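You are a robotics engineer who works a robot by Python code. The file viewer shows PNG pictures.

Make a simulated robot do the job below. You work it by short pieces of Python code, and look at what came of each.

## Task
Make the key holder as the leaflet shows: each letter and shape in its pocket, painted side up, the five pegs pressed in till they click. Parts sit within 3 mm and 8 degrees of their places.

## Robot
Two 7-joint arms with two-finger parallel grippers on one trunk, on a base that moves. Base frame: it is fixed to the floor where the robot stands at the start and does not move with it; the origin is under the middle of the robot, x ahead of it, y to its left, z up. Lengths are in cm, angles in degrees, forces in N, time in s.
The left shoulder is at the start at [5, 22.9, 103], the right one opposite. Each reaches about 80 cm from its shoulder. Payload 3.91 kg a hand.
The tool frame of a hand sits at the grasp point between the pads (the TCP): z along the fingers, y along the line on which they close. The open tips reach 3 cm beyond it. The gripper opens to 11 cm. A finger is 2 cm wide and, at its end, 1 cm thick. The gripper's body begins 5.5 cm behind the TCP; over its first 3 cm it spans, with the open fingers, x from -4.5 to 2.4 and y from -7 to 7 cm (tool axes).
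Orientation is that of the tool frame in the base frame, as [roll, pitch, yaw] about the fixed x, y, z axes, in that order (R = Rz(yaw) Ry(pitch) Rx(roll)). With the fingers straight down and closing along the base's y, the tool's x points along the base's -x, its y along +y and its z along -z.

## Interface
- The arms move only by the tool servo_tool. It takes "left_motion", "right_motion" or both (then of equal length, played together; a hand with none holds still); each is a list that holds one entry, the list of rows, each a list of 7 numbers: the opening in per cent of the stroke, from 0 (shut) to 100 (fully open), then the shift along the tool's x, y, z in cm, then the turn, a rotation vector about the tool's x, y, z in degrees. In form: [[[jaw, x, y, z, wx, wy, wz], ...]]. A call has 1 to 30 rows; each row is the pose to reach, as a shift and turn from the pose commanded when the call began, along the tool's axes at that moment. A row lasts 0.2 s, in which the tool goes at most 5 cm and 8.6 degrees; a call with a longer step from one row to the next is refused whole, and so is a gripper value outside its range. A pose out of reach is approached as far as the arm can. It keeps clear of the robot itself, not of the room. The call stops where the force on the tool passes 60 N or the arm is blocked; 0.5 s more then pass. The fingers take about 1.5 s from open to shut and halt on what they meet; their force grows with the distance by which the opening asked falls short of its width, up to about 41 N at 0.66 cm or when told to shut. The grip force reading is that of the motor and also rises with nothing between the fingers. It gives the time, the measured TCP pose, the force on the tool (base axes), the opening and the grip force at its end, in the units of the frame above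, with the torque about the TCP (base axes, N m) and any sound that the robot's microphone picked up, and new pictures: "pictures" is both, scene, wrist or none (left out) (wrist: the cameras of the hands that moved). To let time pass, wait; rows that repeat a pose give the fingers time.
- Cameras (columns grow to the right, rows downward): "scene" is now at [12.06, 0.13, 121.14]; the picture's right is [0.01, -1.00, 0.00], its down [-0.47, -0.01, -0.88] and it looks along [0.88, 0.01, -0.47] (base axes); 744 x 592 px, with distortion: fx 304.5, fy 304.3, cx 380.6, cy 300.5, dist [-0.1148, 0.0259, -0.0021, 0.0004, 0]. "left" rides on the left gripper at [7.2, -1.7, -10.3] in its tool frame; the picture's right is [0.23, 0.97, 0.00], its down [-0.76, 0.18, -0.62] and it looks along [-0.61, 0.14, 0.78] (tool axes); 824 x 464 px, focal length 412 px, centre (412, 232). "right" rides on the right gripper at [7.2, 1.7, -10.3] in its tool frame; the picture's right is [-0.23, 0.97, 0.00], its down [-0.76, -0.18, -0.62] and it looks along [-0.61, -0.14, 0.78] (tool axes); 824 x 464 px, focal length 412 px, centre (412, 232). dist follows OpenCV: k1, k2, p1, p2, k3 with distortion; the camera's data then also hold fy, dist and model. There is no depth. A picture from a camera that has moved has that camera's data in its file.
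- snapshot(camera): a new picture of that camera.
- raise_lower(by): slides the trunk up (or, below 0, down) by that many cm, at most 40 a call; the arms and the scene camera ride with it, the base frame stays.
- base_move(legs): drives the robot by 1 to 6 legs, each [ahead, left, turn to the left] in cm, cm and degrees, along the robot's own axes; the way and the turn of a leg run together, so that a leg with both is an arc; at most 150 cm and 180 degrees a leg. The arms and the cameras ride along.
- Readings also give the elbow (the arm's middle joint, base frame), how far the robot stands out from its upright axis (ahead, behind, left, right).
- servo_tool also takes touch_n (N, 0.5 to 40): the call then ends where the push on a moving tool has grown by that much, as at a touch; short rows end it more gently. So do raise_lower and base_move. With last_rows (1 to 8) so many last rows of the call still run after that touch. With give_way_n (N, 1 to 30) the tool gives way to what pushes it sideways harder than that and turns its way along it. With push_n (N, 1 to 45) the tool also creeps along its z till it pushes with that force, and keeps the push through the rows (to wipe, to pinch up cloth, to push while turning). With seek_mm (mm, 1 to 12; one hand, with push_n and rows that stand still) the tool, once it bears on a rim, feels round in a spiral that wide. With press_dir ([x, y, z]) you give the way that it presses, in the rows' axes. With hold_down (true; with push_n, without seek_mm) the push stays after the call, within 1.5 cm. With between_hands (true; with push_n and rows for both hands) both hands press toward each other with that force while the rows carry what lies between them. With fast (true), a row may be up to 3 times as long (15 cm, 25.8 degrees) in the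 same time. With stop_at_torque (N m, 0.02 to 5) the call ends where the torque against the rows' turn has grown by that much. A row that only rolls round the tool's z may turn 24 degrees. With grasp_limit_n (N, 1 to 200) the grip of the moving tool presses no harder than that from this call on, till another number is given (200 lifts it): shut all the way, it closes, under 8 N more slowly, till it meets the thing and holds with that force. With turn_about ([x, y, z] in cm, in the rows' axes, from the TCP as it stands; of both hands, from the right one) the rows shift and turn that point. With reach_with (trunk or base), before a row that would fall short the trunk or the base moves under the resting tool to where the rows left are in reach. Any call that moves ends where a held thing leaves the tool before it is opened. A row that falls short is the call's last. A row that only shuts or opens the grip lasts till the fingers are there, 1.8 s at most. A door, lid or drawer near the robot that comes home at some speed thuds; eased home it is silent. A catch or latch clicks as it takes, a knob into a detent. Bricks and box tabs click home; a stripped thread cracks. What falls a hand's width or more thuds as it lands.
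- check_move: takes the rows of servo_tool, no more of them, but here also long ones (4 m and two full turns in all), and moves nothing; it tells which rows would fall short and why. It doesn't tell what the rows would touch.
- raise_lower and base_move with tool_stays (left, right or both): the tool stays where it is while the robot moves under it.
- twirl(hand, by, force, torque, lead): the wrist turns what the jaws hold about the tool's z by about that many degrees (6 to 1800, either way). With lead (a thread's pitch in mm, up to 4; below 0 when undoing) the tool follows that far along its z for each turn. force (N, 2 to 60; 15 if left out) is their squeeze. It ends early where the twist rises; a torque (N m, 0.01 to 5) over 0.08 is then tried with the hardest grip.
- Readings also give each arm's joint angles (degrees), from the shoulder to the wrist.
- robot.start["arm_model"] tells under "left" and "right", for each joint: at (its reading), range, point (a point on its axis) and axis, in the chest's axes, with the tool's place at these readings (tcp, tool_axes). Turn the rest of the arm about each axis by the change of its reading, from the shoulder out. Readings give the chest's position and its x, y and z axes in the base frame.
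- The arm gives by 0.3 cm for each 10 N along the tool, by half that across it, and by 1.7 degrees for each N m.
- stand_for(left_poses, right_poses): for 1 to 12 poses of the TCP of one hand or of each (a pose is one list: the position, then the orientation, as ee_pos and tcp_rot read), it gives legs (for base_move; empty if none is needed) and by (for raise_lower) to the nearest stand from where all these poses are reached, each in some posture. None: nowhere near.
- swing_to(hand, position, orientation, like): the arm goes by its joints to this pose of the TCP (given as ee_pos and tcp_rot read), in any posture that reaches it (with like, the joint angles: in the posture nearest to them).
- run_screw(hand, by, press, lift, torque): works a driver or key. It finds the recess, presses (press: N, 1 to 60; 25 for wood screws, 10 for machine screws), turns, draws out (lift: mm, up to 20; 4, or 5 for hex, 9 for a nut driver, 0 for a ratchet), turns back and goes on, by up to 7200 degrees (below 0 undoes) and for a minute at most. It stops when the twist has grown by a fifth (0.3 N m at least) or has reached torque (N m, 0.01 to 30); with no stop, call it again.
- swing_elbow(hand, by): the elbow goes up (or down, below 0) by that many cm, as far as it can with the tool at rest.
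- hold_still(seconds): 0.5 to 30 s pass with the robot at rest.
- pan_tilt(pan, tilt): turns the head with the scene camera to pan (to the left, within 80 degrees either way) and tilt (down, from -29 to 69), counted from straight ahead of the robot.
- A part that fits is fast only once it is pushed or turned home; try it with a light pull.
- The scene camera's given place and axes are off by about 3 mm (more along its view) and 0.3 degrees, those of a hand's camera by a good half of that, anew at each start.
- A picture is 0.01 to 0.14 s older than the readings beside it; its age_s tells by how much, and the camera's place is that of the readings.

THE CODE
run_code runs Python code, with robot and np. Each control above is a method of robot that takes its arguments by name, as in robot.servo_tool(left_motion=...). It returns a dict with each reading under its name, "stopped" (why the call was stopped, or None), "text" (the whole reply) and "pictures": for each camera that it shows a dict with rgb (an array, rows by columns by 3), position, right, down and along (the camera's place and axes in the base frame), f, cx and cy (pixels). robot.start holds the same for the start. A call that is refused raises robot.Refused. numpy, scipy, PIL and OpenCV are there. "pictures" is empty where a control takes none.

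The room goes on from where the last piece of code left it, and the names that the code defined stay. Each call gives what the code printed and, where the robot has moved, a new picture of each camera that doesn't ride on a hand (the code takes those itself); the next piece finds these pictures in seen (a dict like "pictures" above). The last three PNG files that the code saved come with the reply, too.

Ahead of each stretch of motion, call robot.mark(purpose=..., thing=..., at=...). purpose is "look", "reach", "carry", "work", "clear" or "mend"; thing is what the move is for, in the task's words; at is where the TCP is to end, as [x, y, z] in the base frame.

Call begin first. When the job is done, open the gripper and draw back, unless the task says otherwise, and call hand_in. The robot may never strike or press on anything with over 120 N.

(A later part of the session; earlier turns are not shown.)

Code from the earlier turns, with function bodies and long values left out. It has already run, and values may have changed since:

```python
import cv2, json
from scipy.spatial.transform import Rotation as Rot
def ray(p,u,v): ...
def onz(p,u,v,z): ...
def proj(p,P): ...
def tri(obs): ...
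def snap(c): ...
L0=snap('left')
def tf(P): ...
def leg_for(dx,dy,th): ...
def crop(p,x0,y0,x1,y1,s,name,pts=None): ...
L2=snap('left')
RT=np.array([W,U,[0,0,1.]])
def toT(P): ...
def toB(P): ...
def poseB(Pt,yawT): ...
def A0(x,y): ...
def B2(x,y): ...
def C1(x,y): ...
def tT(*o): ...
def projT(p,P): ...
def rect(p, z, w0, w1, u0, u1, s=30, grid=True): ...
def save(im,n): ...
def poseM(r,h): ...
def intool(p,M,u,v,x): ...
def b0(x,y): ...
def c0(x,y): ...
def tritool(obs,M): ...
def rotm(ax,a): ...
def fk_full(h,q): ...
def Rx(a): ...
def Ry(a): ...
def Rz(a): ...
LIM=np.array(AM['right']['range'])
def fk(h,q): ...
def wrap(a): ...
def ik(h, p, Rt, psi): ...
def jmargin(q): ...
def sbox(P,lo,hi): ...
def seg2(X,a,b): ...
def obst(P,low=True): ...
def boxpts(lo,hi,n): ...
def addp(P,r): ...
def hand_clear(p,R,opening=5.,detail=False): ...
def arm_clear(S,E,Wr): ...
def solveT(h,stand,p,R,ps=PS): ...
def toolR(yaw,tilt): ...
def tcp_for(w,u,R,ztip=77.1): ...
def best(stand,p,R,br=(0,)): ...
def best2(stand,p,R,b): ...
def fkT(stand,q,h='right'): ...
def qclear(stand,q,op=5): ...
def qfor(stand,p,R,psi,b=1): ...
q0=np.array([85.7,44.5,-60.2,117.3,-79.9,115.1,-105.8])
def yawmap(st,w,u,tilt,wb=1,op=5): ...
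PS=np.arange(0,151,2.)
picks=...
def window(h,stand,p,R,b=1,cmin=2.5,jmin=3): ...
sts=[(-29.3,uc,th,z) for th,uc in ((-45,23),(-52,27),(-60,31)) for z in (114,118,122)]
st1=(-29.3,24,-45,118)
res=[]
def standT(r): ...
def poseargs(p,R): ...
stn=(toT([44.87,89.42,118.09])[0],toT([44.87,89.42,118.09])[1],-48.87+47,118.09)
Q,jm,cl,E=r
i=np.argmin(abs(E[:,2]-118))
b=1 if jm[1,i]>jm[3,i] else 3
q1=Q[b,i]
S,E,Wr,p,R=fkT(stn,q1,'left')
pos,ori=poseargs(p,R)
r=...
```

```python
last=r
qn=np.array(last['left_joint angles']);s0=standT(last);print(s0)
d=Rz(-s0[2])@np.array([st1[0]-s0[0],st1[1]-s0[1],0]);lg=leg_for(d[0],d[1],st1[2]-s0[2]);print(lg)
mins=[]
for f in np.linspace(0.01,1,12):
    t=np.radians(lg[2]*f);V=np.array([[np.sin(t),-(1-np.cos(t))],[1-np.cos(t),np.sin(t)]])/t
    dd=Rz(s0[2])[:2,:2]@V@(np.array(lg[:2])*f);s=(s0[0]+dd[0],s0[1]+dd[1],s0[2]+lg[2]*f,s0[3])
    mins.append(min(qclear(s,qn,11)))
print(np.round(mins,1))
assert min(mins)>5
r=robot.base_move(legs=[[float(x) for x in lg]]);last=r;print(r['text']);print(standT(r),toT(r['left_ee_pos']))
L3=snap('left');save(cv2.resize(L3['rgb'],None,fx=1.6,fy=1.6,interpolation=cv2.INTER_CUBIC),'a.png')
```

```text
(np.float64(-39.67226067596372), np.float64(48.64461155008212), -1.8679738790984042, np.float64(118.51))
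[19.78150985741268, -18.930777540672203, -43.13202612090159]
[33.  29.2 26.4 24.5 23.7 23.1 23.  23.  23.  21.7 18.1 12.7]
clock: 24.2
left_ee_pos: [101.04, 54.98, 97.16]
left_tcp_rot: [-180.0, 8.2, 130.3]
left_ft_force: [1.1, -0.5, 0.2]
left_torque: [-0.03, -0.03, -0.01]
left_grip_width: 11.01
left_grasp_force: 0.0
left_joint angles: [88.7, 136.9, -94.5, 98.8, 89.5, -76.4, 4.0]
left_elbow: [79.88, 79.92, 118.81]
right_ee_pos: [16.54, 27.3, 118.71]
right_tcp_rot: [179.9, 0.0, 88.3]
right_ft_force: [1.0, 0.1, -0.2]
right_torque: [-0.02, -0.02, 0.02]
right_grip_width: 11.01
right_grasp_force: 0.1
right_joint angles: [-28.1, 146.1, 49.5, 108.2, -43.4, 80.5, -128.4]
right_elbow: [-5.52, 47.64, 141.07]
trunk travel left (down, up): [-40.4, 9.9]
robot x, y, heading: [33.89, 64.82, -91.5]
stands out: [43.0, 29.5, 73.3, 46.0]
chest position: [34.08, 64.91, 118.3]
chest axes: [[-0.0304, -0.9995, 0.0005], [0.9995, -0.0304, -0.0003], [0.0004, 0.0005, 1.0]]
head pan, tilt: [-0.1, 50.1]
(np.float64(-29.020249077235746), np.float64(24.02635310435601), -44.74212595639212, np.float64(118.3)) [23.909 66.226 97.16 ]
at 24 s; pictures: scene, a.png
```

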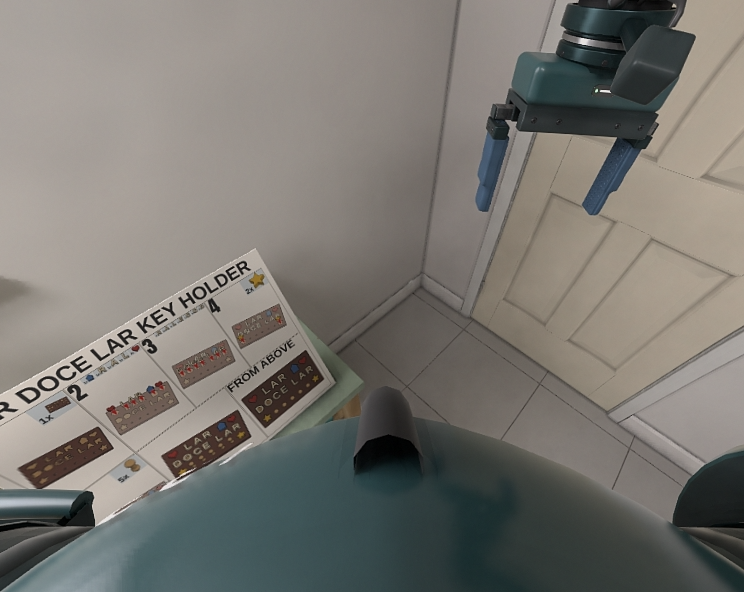

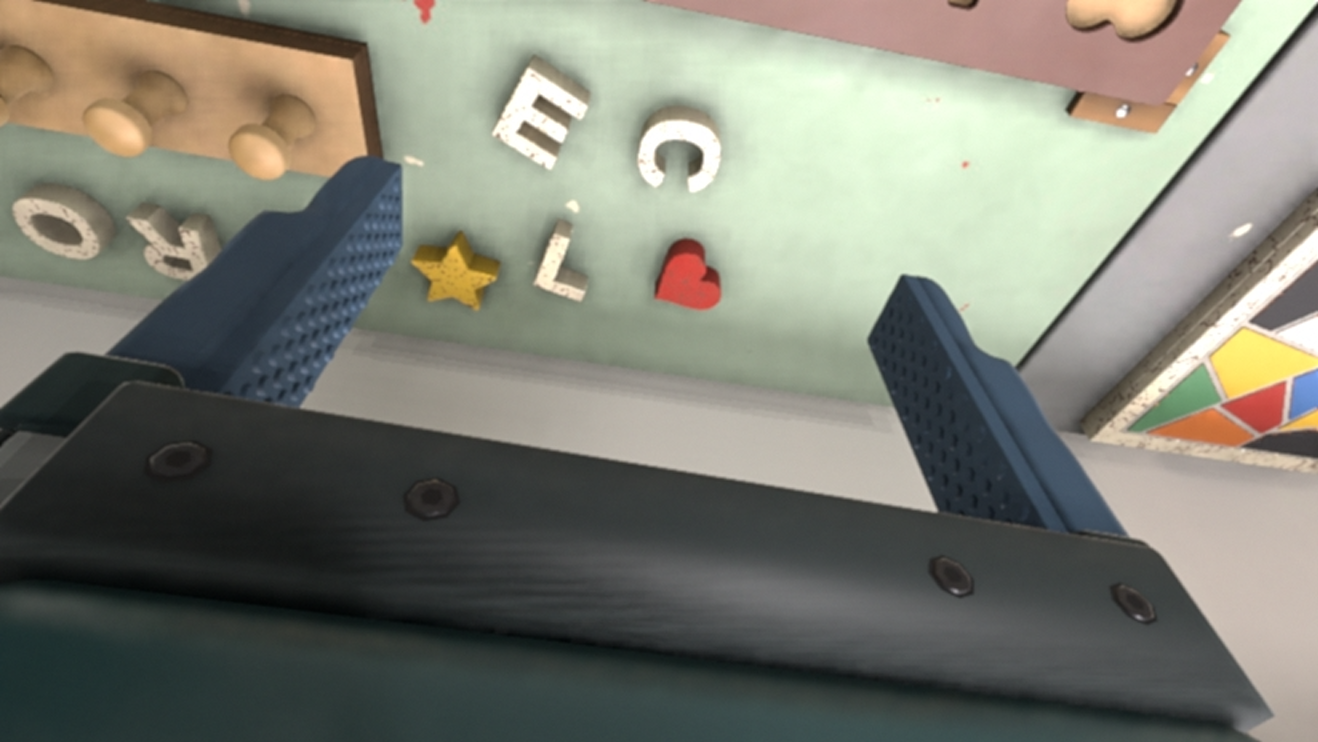

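```python
S3=snap('scene')
# leaflet, rectified
o=np.array([3.2,46.7,76.5]);ev=np.array([15.1,0,26.2]);Lh=np.linalg.norm(ev);ev=ev/Lh;s=32
vv,uu=np.meshgrid(Lh+1-(np.arange(int((Lh+2)*s))+.5)/s,(np.arange(44*s)+.5)/s-1,indexing='ij')
P=o+vv.reshape(-1,1)*ev+uu.reshape(-1,1)*np.array([0,-1,0]);q=projT(S3,P).astype(np.float32).reshape(*vv.shape,2)
save(cv2.remap(S3['rgb'],q[...,0],q[...,1],cv2.INTER_CUBIC),'a.png')
save(rect(L3,77.8,20,46,32,76,32),'b.png')
def relcam(p,r):
    M=poseM(r,'left');return M[:3,:3].T@(p['position']-M[:3,3]),M[:3,:3].T@np.array([p['right'],p['down'],p['along']]).T
print(relcam(L0,robot.start));print(relcam(L3,last))
```

```text
(array([  7.22,  -1.68, -10.53]), array([[ 0.227, -0.761, -0.607],
       [ 0.974,  0.178,  0.141],
       [ 0.001, -0.623,  0.782]]))
(array([  7.041,  -1.715, -10.239]), array([[ 0.228, -0.761, -0.607],
       [ 0.974,  0.178,  0.142],
       [-0.   , -0.624,  0.782]]))
at 24 s; pictures: a.png, b.png
```

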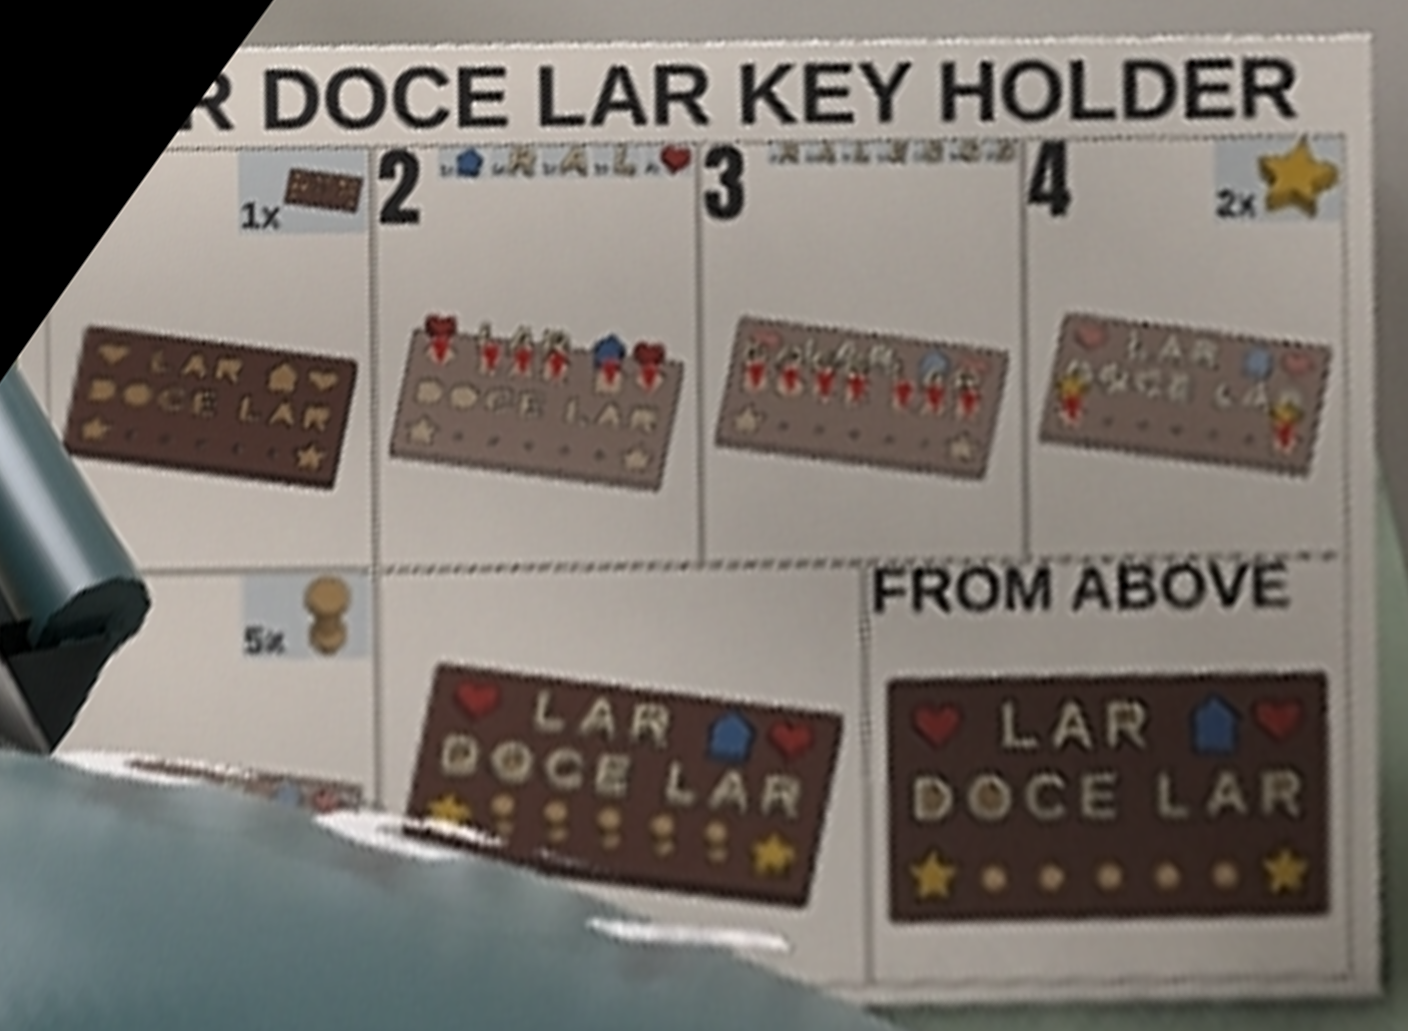

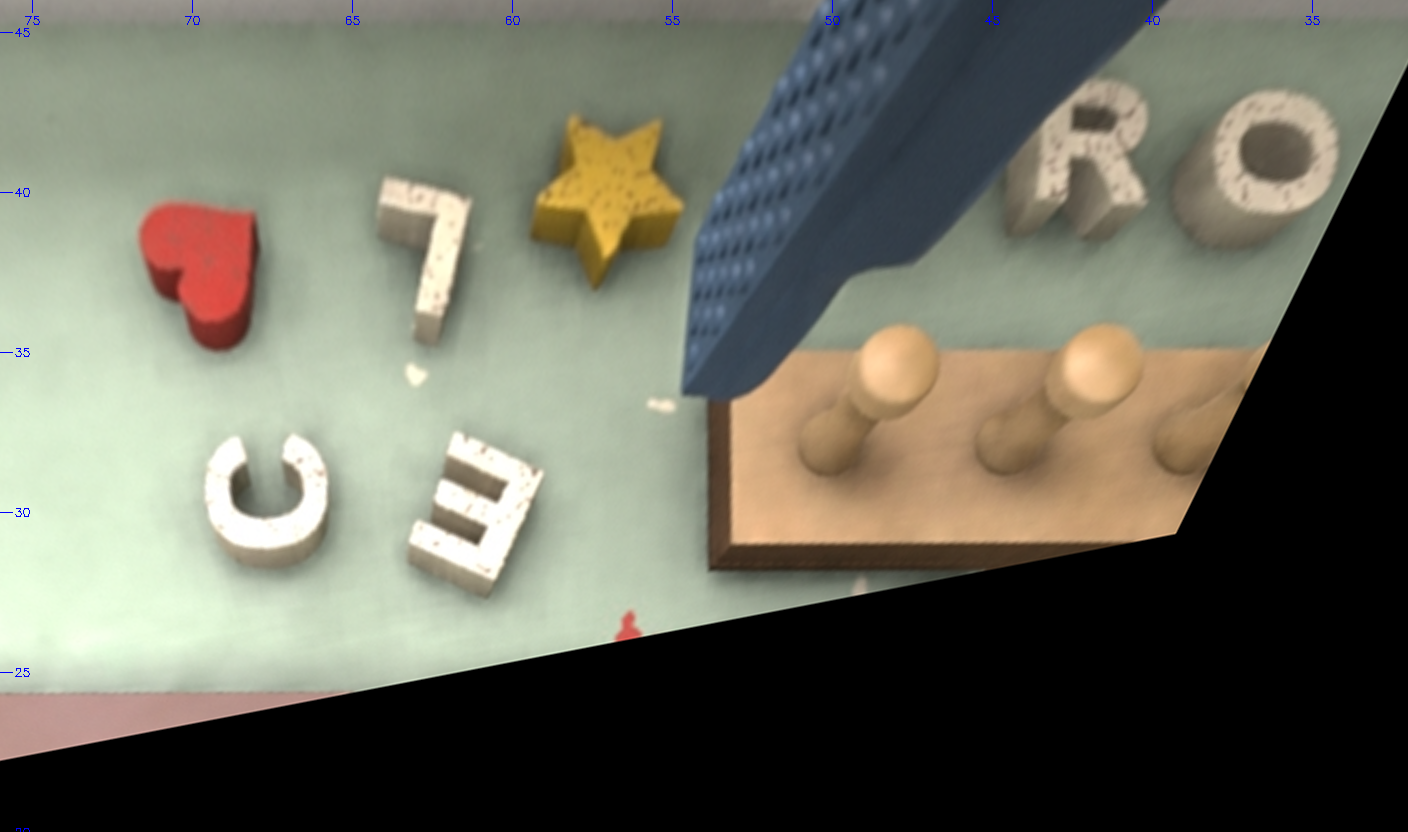

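```python
Rc0=(relcam(L0,robot.start)[1]+relcam(L3,last)[1])/2
u_,_,vt=np.linalg.svd(Rc0);Rc0=u_@vt;tc0=np.array([7.2,-1.7,-10.3])
MOUNT=[tc0.copy(),Rc0.copy()]
def projtool(P,mount=None):
    t,R=mount or MOUNT;X=(np.atleast_2d(P)-t)@R;return 412.1*X[:,:2]/X[:,2:]+[412,232]
cs=np.array([[1,-5.505,3],[-1,-5.505,3],[1,5.505,3],[-1,5.505,3]])
q=projtool(cs);print(q)
def cropi(p,x0,y0,x1,y1,s,pts=None,col=(0,255,255)):
    im=cv2.resize(p['rgb'][y0:y1,x0:x1],None,fx=s,fy=s,interpolation=cv2.INTER_CUBIC)
    if pts is not None:
        for q in pts: cv2.circle(im,(int(round((q[0]-x0+.5)*s-.5)),int(round((q[1]-y0+.5)*s-.5))),2,col,-1)
    return im
save(np.vstack([np.hstack([cropi(L,205,85,275,165,8,q),cropi(L,530,155,600,235,8,q)]) for L in (L3,L2)]),'a.png')
```

```text
[[257.379 103.316]
 [257.39  156.129]
 [564.252 169.8  ]
 [541.529 212.663]]
at 24 s; pictures: a.png
```

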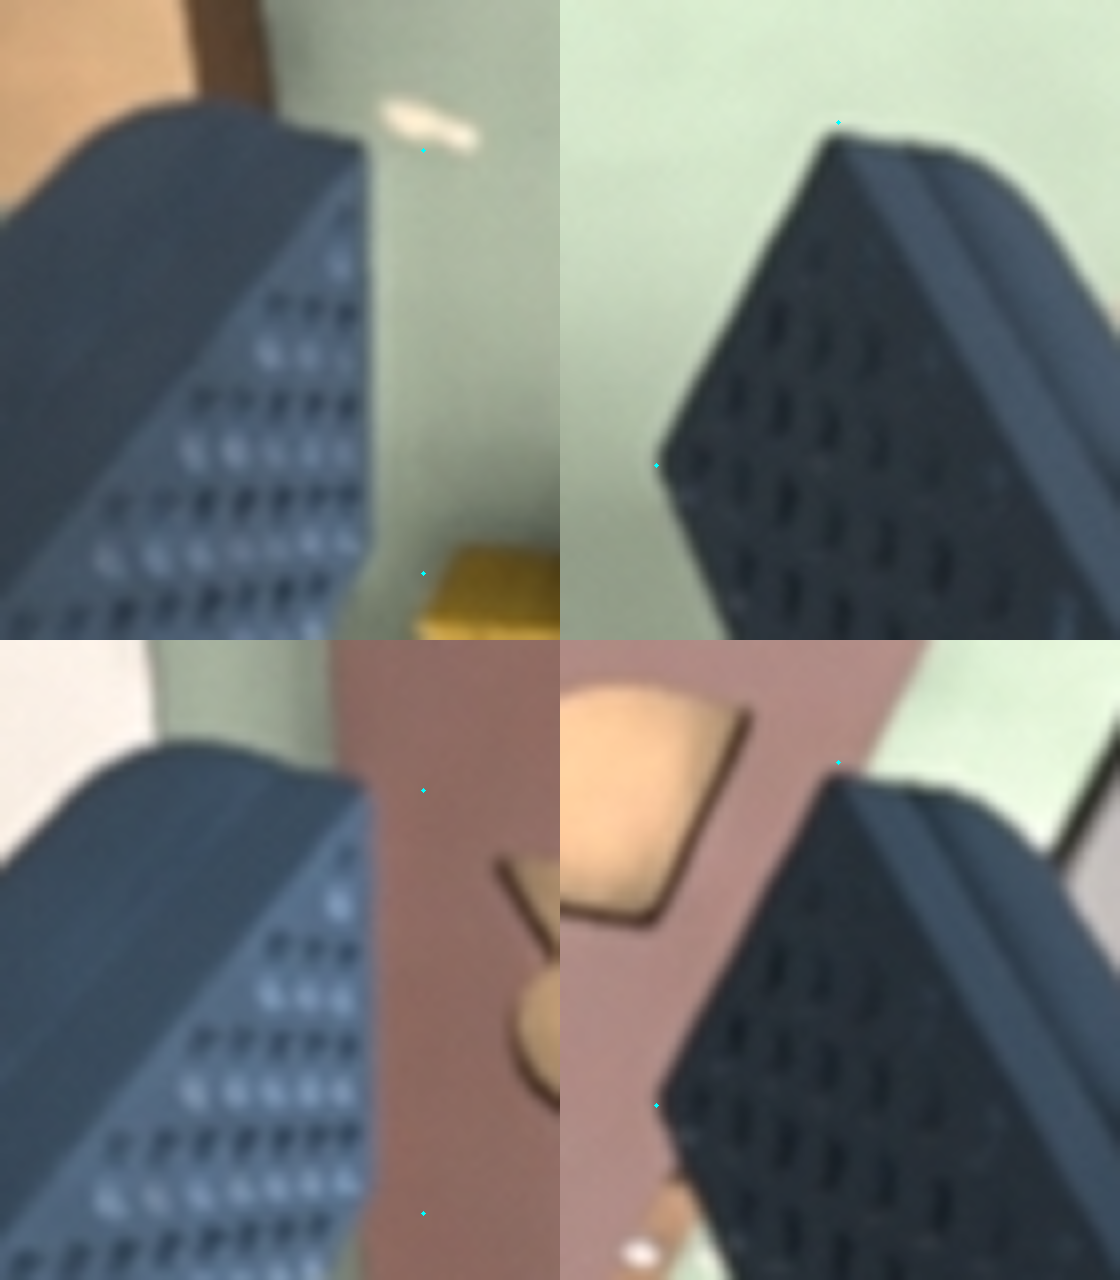

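```python
from scipy.optimize import least_squares
obsF=np.array([[250.6,102.8],[251.1,153.6],[563.3,170.8],[541.7,211.7]])
def f(x):
    c=cs.copy();c[:,0]*=x[3];return (projtool(c,[tc0+x[:3],Rc0])-obsF).ravel()
s=least_squares(f,[0,0,0,1]);print(s.x,s.fun)
MOUNT[0]=tc0+s.x[:3]
def camfix(p,r=None):
    # camera dict with the mount correction; position averaged with the TCP reading
    q=dict(p);Rcam=np.array([p['right'],p['down'],p['along']]).T;Rt=Rcam@Rc0.T
    tcp=np.array(p['position'])-Rt@tc0
    if r is not None: tcp=(tcp+np.array(r['left_ee_pos']))/2
    q['position']=tcp+Rt@MOUNT[0];Rn=Rt@MOUNT[1];q['right'],q['down'],q['along']=Rn.T;q['tcp']=toT(tcp);q['Rt']=RT@Rt
    return q
L2f=camfix(L2,{'left_ee_pos':[83.16,72.91,111.31]});L3f=camfix(L3,last)
save(np.vstack([rect(L,77.8,22,38,50,72,50) for L in (L2f,L3f)]),'a.png')
# height of planes by matching the two views
def zscan(pa,pb,box,zs,s=30):
    out=[]
    for z in zs:
        a=rect(pa,z,*box,s,False).astype(np.float32);b=rect(pb,z,*box,s,False).astype(np.float32)
        g=lambda im:(im-cv2.GaussianBlur(im,(0,0),10)).sum(2) 
        a,b=cv2.GaussianBlur(g(a),(0,0),2),cv2.GaussianBlur(g(b),(0,0),2)
        m=cv2.matchTemplate(a,b[20:-20,20:-20],cv2.TM_CCOEFF_NORMED);_,v,_,l=cv2.minMaxLoc(m)
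        out.append((z,round(v,2),round(-(l[1]-20)/s,2),round(-(l[0]-20)/s,2)))
    return out
print('fleck',zscan(L2f,L3f,(32.5,36,53.8,57),[76,76.4,76.8]))
print('E',zscan(L2f,L3f,(27.5,33.3,58,64),[77.4,77.8,78.2]))
print('C',zscan(L2f,L3f,(28,33.3,65,70.5),[77.4,77.8,78.2]))
print(toT(L2f['position']),toT(L3f['position']))
```

```text
[-0.136  0.147  0.242  0.938] [-0.048  0.171 -0.002  0.07   0.073 -0.174 -0.019 -0.096]
fleck [(76, 0.87, -0.13, -0.13), (76.4, 0.76, -0.27, -0.17), (76.8, 0.7, -0.4, -0.23)]
E [(77.4, 0.95, -0.07, -0.13), (77.8, 0.95, -0.2, -0.17), (78.2, 0.95, -0.37, -0.2)]
C [(77.4, 0.94, -0.03, -0.13), (77.8, 0.94, -0.17, -0.13), (78.2, 0.94, -0.33, -0.1)]
[ -8.504  64.074 121.408] [ 15.5    65.055 106.088]
at 24 s; pictures: a.png
```

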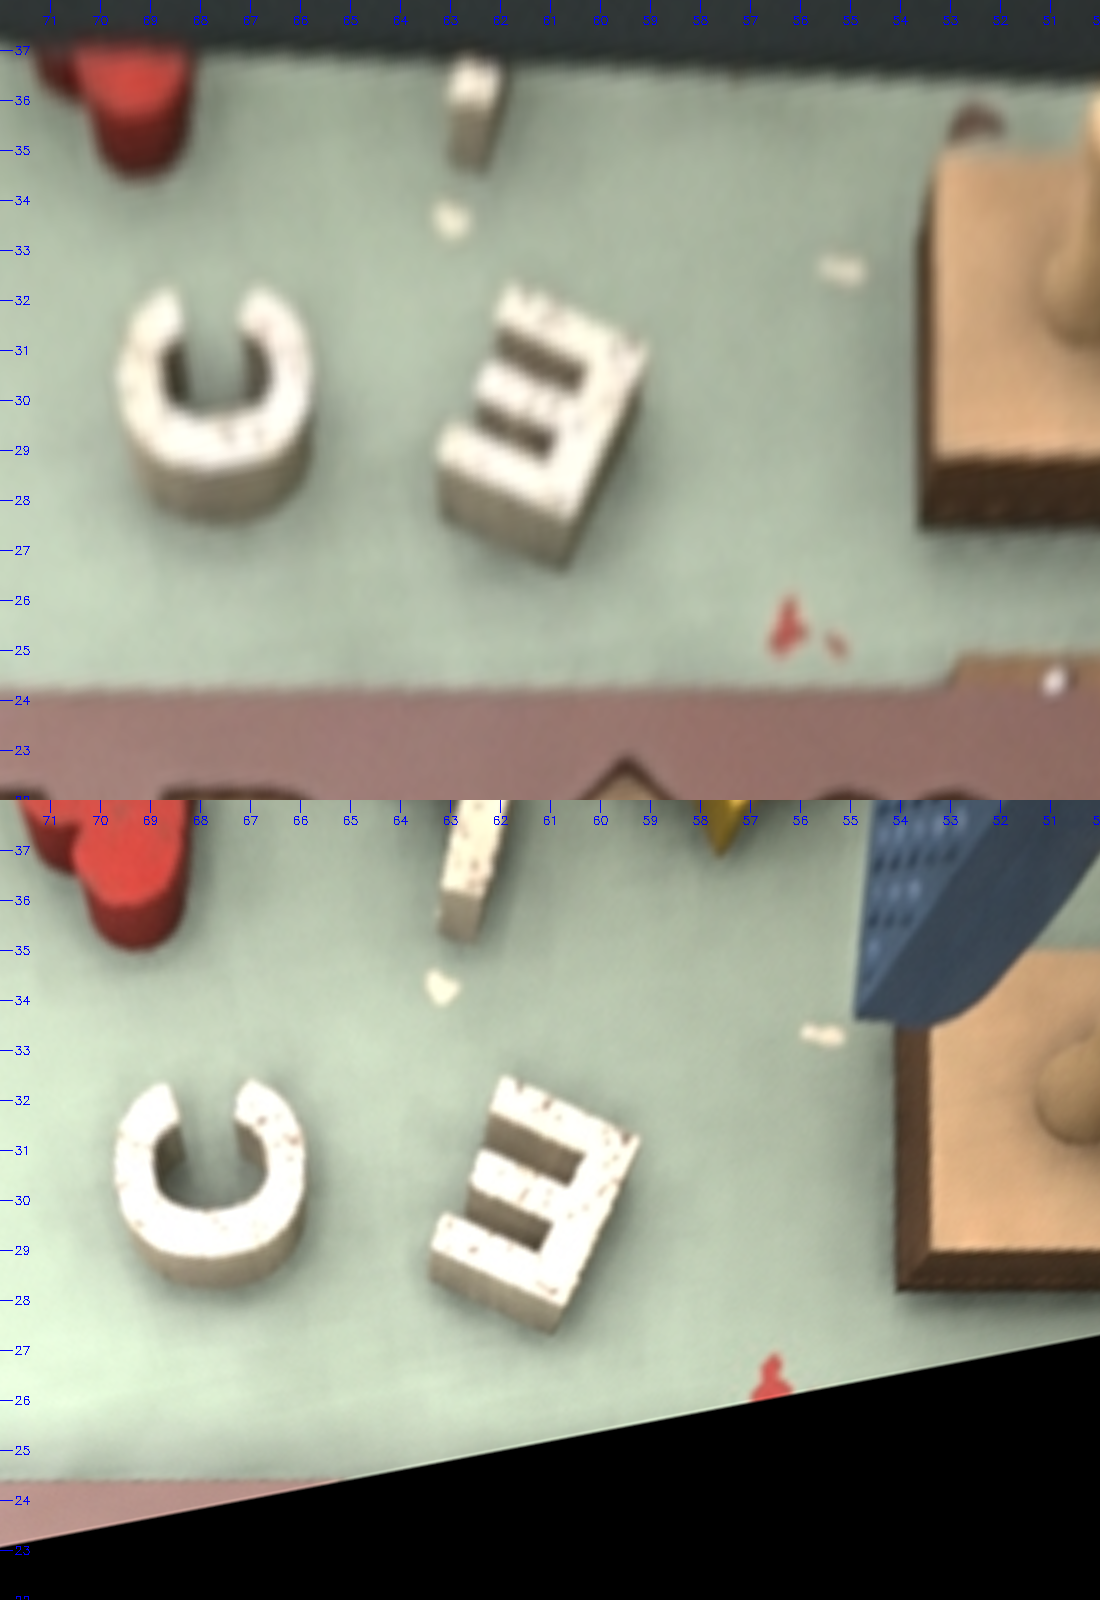

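```python
from scipy.interpolate import PchipInterpolator
from scipy.ndimage import gaussian_filter1d
def jac(q):
    S,E,Wr,p,R=fk('left',q);R1=Ry(-q[0]);R2=R1@Rx(q[1]);R3=R2@Rz(q[2]);R4=R3@Ry(-q[3]);R5=R4@Rz(q[4]);R6=R5@Ry(-q[5])
    ax=[np.array([0,-1.,0]),R1[:,0],R2[:,2],-R3[:,1],R4[:,2],-R5[:,1],R6[:,2]];pt=[S,S,S,E,Wr,Wr,Wr]
    return np.array([np.r_[np.cross(a,p-o),a*20] for a,o in zip(ax,pt)]).T,p,R
def track(stand,q,poses):
    w,u,th,z=stand;Rs=Rz(th);c=np.array([w,u,z]);q=np.array(q,float);out=[];err=[]
    for p,R in poses:
        pd=Rs.T@(p-c);Rd=Rs.T@R
        for it in range(40):
            J,pc,Rc=jac(q);e=np.r_[pd-pc,Rot.from_matrix(Rd@Rc.T).as_rotvec()*20];n=np.linalg.norm(e)
            if n<.02: break
            e=e*min(1,1.5/n);free=np.ones(7)
            for _ in range(3):
                Jf=J*free;dq=np.degrees(Jf.T@np.linalg.solve(Jf@Jf.T+.5*np.eye(6),e))
                hit=((q+dq<LIM[:,0]+1)&(dq<0))|((q+dq>LIM[:,1]-1)&(dq>0))
                if not hit.any(): break
                free[hit]=0
            q=q+dq
        out.append(q.copy());err.append(n)
    return np.array(out),np.array(err)
# state: tip point (w,u,z), yaw, tilt, opening
def st2pose(s):
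    R=toolR(s[3],s[4]);return np.array(s[:3])-3*R[:,2],R
def mkpath(s0,wps,vmax=4.0,wmax=8.0,rnd=1.5,nmin=2):
    X=np.array([s0]+[list(x) for x in wps],float)
    def seglen(D): return np.maximum(np.linalg.norm(D[:,:3],axis=1)/vmax,np.hypot(D[:,3],D[:,4])/wmax)
    L=np.r_[0,np.cumsum(np.maximum(seglen(np.diff(X,axis=0)),.05))]
    t=np.linspace(0,L[-1],600);Y=np.stack([np.interp(t,L,X[:,i]) for i in range(6)],1)
    if len(X)>2:
        sg=rnd/vmax/(t[1]-t[0]);k=min(int(4*sg)+1,599)
        Z=np.vstack([2*Y[0]-Y[k:0:-1],Y,2*Y[-1]-Y[-2:-k-2:-1]]);Y=gaussian_filter1d(Z,sg,axis=0)[k:-k];Y[0]=X[0];Y[-1]=X[-1]
    P=np.array([st2pose(y)[0] for y in Y]);D=np.diff(Y,axis=0);D[:,:3]=np.diff(P,axis=0)
    L=np.r_[0,np.cumsum(seglen(D)+1e-6)];T=L[-1]
    for n in range(nmin,200):
        v=np.minimum(1,np.minimum((np.arange(n)+1)/2.2,(n-np.arange(n))/2.8))
        if v.sum()>=T: break
    sN=np.cumsum(v)/v.sum()*T
    return np.stack([np.interp(sN,L,Y[:,i]) for i in range(6)],1)
def rows_of(s0,path):
    p0,R0=st2pose(s0);rows=[];prev=np.zeros(3)
    for s in path:
        p,R=st2pose(s);rv=Rot.from_matrix(R0.T@R).as_rotvec(degrees=True);n=np.linalg.norm(rv)
        if n>1:
            alt=rv*(n-360)/n
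            if np.linalg.norm(alt-prev)<np.linalg.norm(rv-prev): rv=alt
        prev=rv;rows.append([float(np.clip(s[5]/11*100,0,100))]+[round(float(x),4) for x in np.r_[R0.T@(p-p0),rv]])
    return rows
def pose2st(p,R,op,yawnear=0):
    y=R[:,1];yaw=np.degrees(np.arctan2(-y[0],y[1]));yaw=yawnear+wrap(yaw-yawnear);z=Rz(-yaw)@R[:,2]
    return np.r_[p+3*R[:,2],yaw,np.degrees(np.arctan2(z[0],-z[2])),op]
def meas(r,yawnear=0):
    M=poseM(r,'left');return pose2st(toT(M[:3,3]),RT@M[:3,:3],r['left_grip_width'],yawnear)
def sim(path,verbose=True):
    stn=standT(last);Q,err=track(stn,last['left_joint angles'],[st2pose(s) for s in path])
    ac=[qclear(stn,q)[0] for q in Q];hd=[hand_clear(*st2pose(s),max(s[5],2),True) for s in path];hc=[min(h.values()) for h in hd];i=int(np.argmin(hc))
    if verbose: print('rows',len(path),'arm clear %.1f@%d'%(min(ac),np.argmin(ac)),'hand clear %.1f@%d'%(hc[i],i),min(hd[i],key=hd[i].get),'err %.2f'%err.max(),'jm %.0f'%jmargin(Q).min(),'q',Q[-1].round(0),'elbow',fkT(stn,Q[-1],'left')[1].round(1))
    return min(ac),min(hc),err.max(),Q
LOG=[]
def run(path,check=True,**kw):
    global cur,last
    rows=rows_of(cur,path)
    if check:
        c=robot.check_move(left_motion=[rows])
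        if 'fall short' in c['text'] and 'no row' not in c['text']: raise RuntimeError(c['text'])
    r=robot.servo_tool(left_motion=[rows],**kw);last=r;m=meas(r,path[-1][3]);LOG.append((np.array(cur),np.array(path),r))
    if r['stopped']:
        print('STOPPED:',r['stopped']);cur=m.copy();cur[5]=path[-1][5]
    else: cur=np.array(path[-1])
    print('t %.1f'%r['clock'],'meas',m.round(2),'d',(m-cur)[:5].round(2),'F',r['left_ft_force'],'grip',r['left_grasp_force'],'q',r['left_joint angles'],'elbow',toT(r['left_elbow']).round(1),'chest z',r['chest position'][2],{k:v for k,v in r.items() if 'sound' in k or 'hear' in k or 'short' in k})
    return r
def look(): return camfix(snap('left'),last)
cur=meas(last);cur[:3]=(cur[:3]+L3f['tcp']+3*L3f['Rt'][:,2])/2;cur[5]=11;print(cur)
path=mkpath(cur,[(35.5,69.8,81.0,-3,13,5.6)]);sim(path)
print(robot.check_move(left_motion=[rows_of(cur,path)])['text'])
```

```text
[24.378 66.203 94.182 -2.7    8.2   11.   ]
rows 6 arm clear 12.7@5 hand clear 7.3@5 sill err 0.01 jm 12 q [ 109.  116. -127.   62.   95.  -56.  -11.] elbow [  3.   64.8 113.3]
every row is in reach
at 24 s; pictures: scene
```

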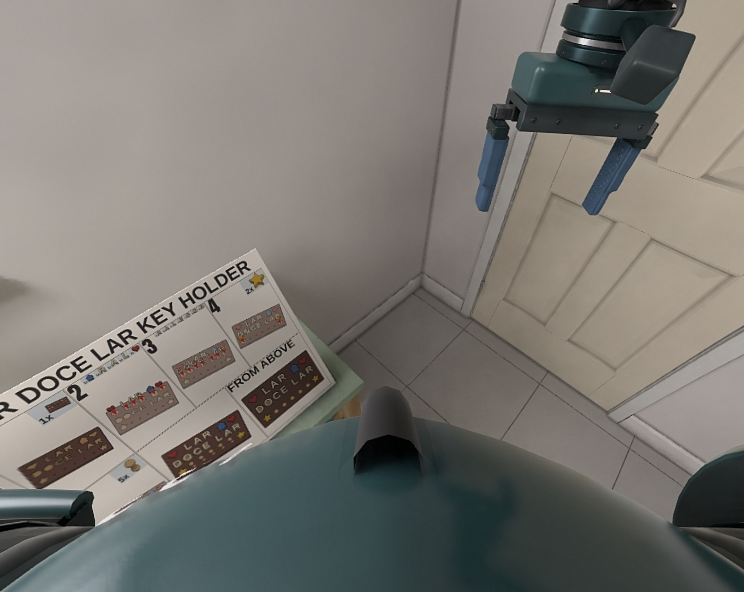

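```python
robot.mark(purpose='reach',thing='heart',at=[float(x) for x in toB([38,69.9,80])])
path=mkpath(cur,[(37.6,69.9,80.6,-3,9,5.6)],vmax=3.2);sim(path)
r=run(path);L4=look();print(L4['tcp'],st2pose(cur)[0])
save(cv2.resize(L4['rgb'],None,fx=1.6,fy=1.6,interpolation=cv2.INTER_CUBIC),'a.png')
save(np.vstack([rect(L,77.6,29,44,54,76,50) for L in (L3f,L4)]),'b.png')
```

```text
rows 8 arm clear 8.9@7 hand clear 3.7@7 sill err 0.02 jm 8 q [ 114.  106. -139.   50.  105.  -58.  -16.] elbow [  7.5  62.5 113.9]
t 26.3 meas [37.75 69.7  80.68 -3.27  8.8   5.58] d [ 0.15 -0.2   0.08 -0.27 -0.2 ] F [0.3, 0.0, -0.5] grip 0.1 q [113.0, 105.1, -140.0, 48.7, 107.2, -57.0, -16.7] elbow [  7.7  62.1 114.4] chest z 118.53 {}
[37.293 69.709 83.667] [37.131 69.925 83.563]
at 26 s; pictures: scene, a.png, b.png
```

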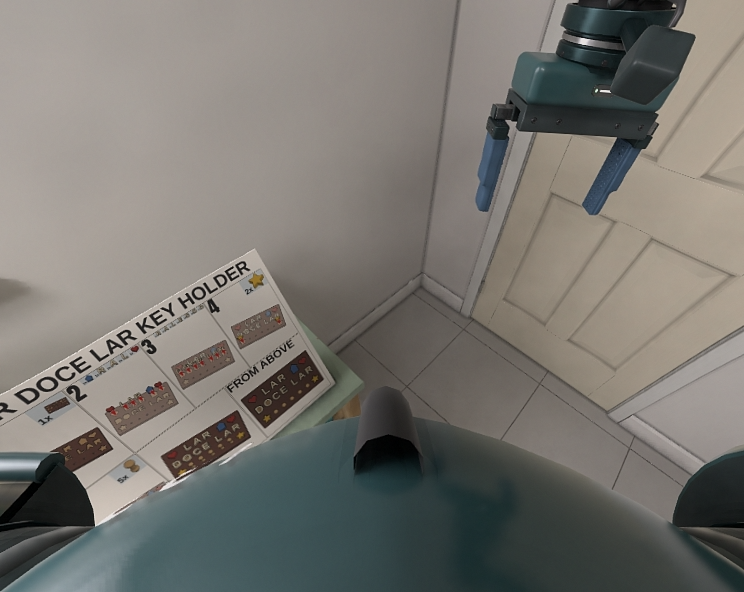

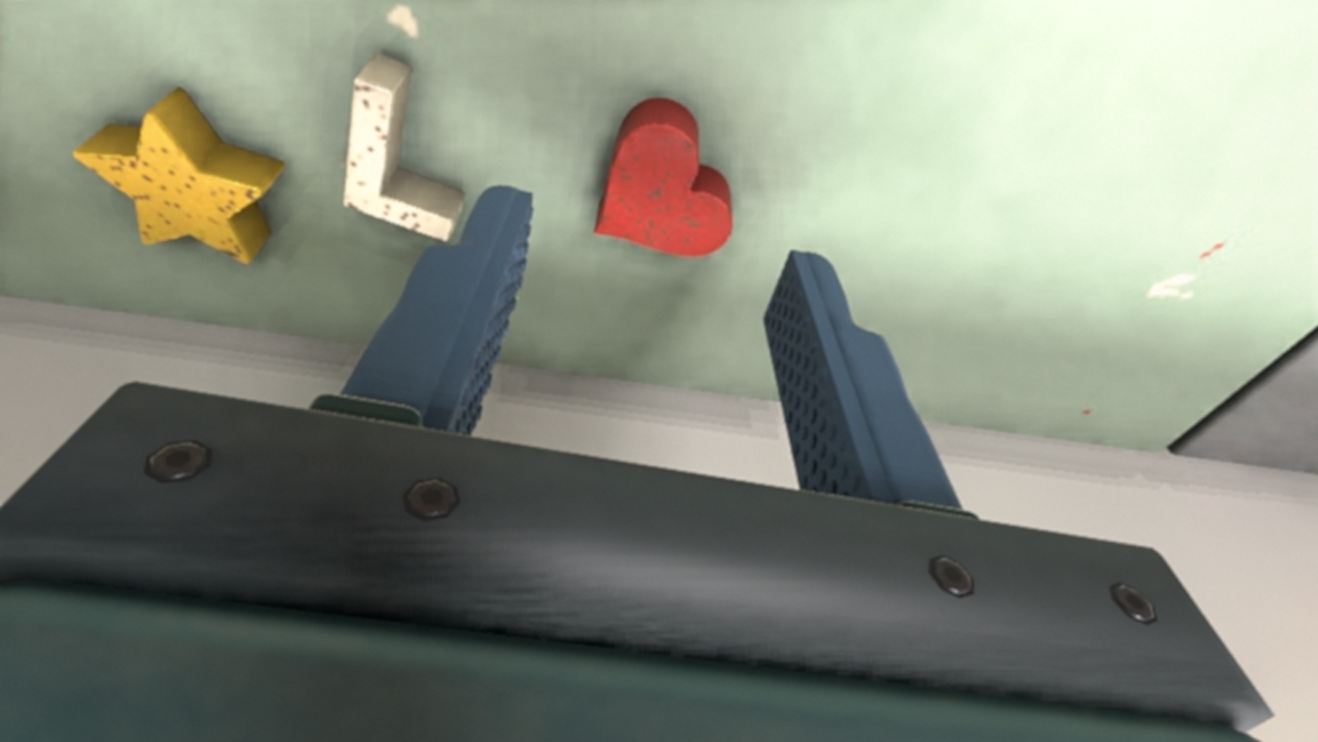

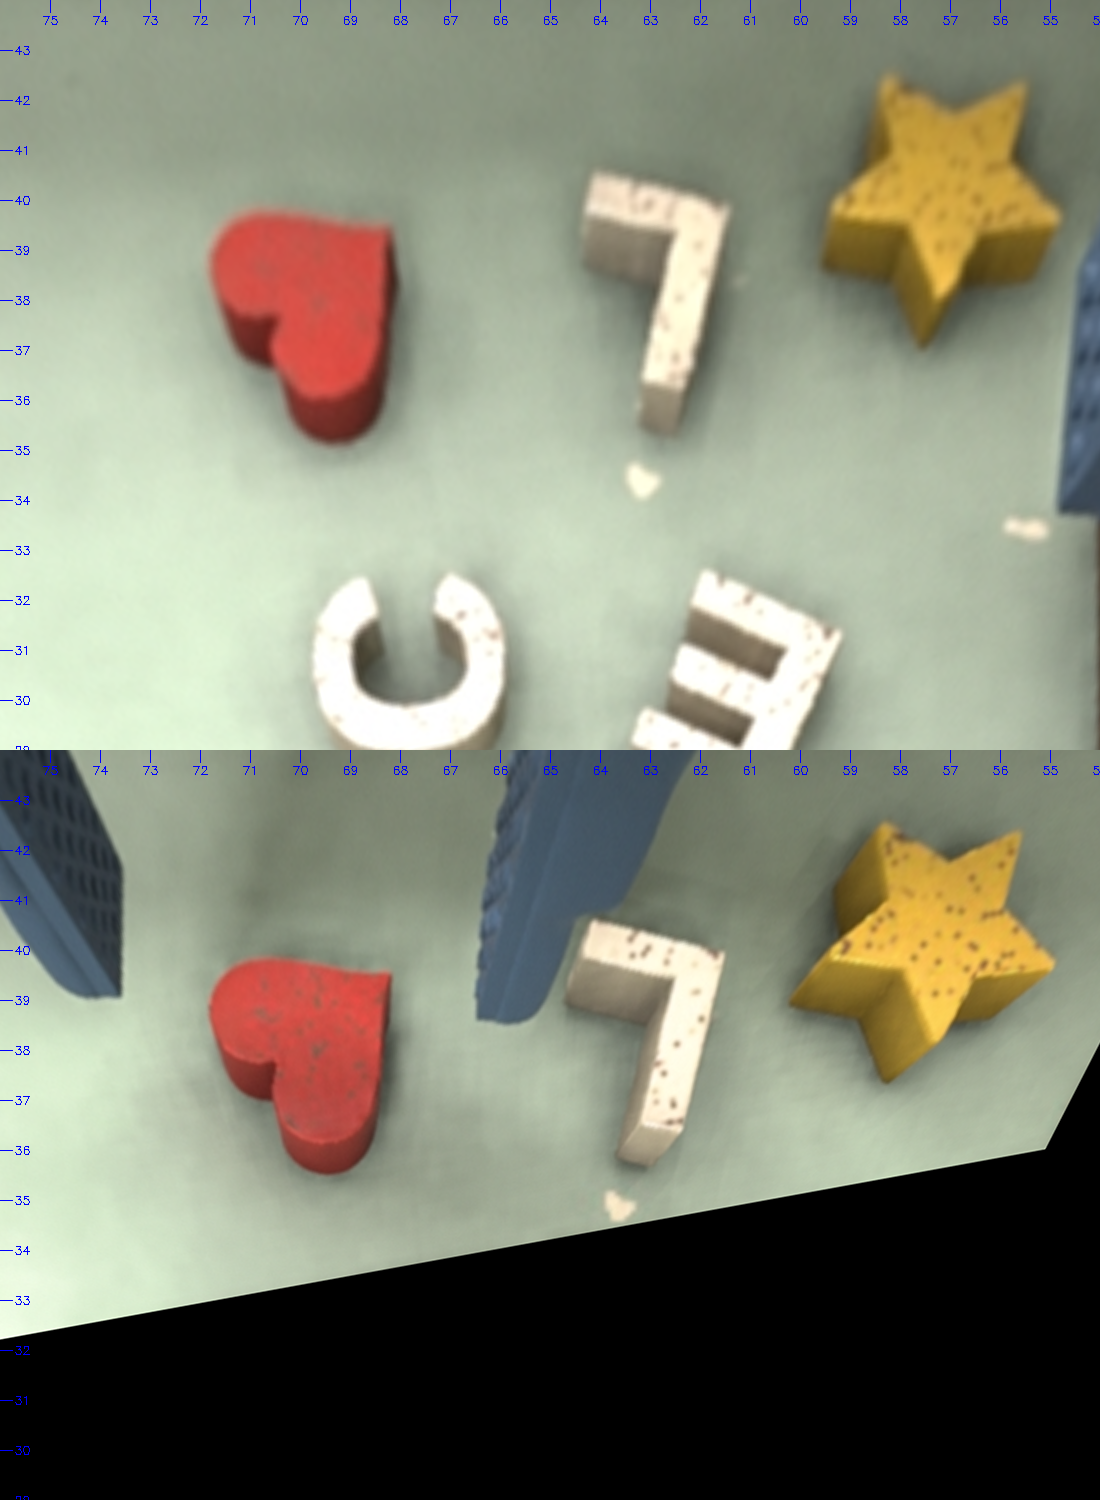

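```python
ZT=77.4;ZTAB=75.9;ZB=77.55
from scipy.ndimage import map_coordinates
def resample(P,step=.06):
    Q=np.vstack([P,P[:1]]);L=np.r_[0,np.cumsum(np.linalg.norm(np.diff(Q,axis=0),axis=1))];t=np.linspace(0,L[-1],int(L[-1]/step),endpoint=False)
    P=np.stack([np.interp(t,L,Q[:,0]),np.interp(t,L,Q[:,1])],1)
    a=np.sum(P[:,0]*np.roll(P[:,1],-1)-P[:,1]*np.roll(P[:,0],-1))
    return P if a>0 else P[::-1]
def normals(P,k=1):
    T=np.roll(P,-k,0)-np.roll(P,k,0);T/=np.linalg.norm(T,axis=1)[:,None]+1e-9;return np.stack([T[:,1],-T[:,0]],1)
def offset(P,d,s=200):
    lo=P.min(0)-1;sz=((P.max(0)+1-lo)*s).astype(int);m=np.zeros((sz[1],sz[0]),np.uint8)
    cv2.fillPoly(m,[np.round((P-lo)*s*8).astype(np.int32)],1,shift=3)
    if d<0: m=(cv2.distanceTransform(m,cv2.DIST_L2,0)>-d*s).astype(np.uint8)
    else: m=(cv2.distanceTransform(1-m,cv2.DIST_L2,0)<=d*s).astype(np.uint8)
    c=max(cv2.findContours(m,cv2.RETR_EXTERNAL,cv2.CHAIN_APPROX_NONE)[0],key=len)[:,0]/s+lo
    return resample(gaussian_filter1d(c,2,axis=0,mode='wrap'))
box=(3.5,24,50,87.3);s=40
im=rect(L2f,ZB,*box,s,False).astype(np.float32)
yy,xx=np.mgrid[0:im.shape[0],0:im.shape[1]];A=np.stack([(xx/1000)**i*(yy/1000)**j for i in range(5) for j in range(4)],-1)
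msk=np.ones(im.shape[:2],bool);chroma=(im[...,1]-im[...,2])/im.sum(2);msk=(chroma<np.percentile(chroma,55))&(im.sum(2)>250)
for it in range(3):
    co=np.linalg.lstsq(A[msk][::7],im[msk][::7],rcond=None)[0];bg=A@co;msk=np.linalg.norm(im-bg,axis=2)<8
rat=im/bg
dark=(1-rat.mean(2))/.5;tan=((rat[...,1]-rat[...,2])/rat.mean(2))/.16
al=np.maximum(dark,tan)
m=(cv2.GaussianBlur(al,(0,0),1)>.5).astype(np.uint8)
m=cv2.morphologyEx(m,cv2.MORPH_CLOSE,np.ones((5,5),np.uint8))
cs_=[c[:,0] for c in cv2.findContours(m,cv2.RETR_EXTERNAL,cv2.CHAIN_APPROX_NONE)[0] if cv2.contourArea(c)>800]
PK0={'HL':(20.5,83.3),'L1':(20,76.7),'A1':(20,71.8),'R1':(20.3,67.3),'house':(20,59.4),'HR':(20.5,54),'D':(14,83.8),'O':(14,79),'C':(14,74.3),'E':(14,69.6),'L2':(13.7,63.3),'A2':(13.7,58.4),'R2':(14,53.8),'SL':(7,83.8),'SR':(7,53.5)}
POCK={};out=im.astype(np.uint8).copy()
for k,c0_ in PK0.items():
    Ps=[np.stack([box[1]-(c[:,1]+.5)/s,box[3]-(c[:,0]+.5)/s],1) for c in cs_];P=min(Ps,key=lambda P:np.linalg.norm(P.mean(0)-c0_))
    POCK[k]=resample(gaussian_filter1d(P,1.5,axis=0,mode='wrap'));print(k,POCK[k].min(0),POCK[k].max(0),np.ptp(POCK[k],axis=0))
    cv2.polylines(out,[np.round(np.stack([(box[3]-POCK[k][:,1])*s-.5,(box[1]-POCK[k][:,0])*s-.5],1)).astype(np.int32)],True,(0,255,255),1)
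save(out,'a.png')
save(rect(L4,ZT,34.5,43.5,54,73,80),'b.png')
```

```text
HL [18.463 81.113] [22.312 85.587] [3.85  4.475]
L1 [18.263 74.688] [22.413 77.824] [4.15  3.137]
A1 [18.292 69.862] [22.413 73.711] [4.12  3.849]
R1 [18.313 65.166] [22.438 68.912] [4.125 3.746]
house [17.613 57.163] [23.031 61.711] [5.418 4.548]
HR [18.463 51.738] [22.362 56.194] [3.9   4.456]
D [12.037 81.797] [16.188 85.593] [4.15  3.796]
O [12.037 76.812] [16.262 80.979] [4.225 4.166]
C [12.039 72.093] [16.287 75.958] [4.249 3.866]
E [12.088 67.738] [16.238 71.188] [4.15 3.45]
L2 [12.137 61.288] [16.238 64.463] [4.1   3.175]
A2 [12.126 56.451] [16.238 60.318] [4.112 3.868]
R2 [12.137 51.763] [16.262 55.555] [4.125 3.791]
SL [ 5.263 81.463] [ 9.874 86.249] [4.612 4.787]
SR [ 5.266 51.063] [ 9.937 55.83 ] [4.671 4.767]
at 26 s; pictures: a.png, b.png
```

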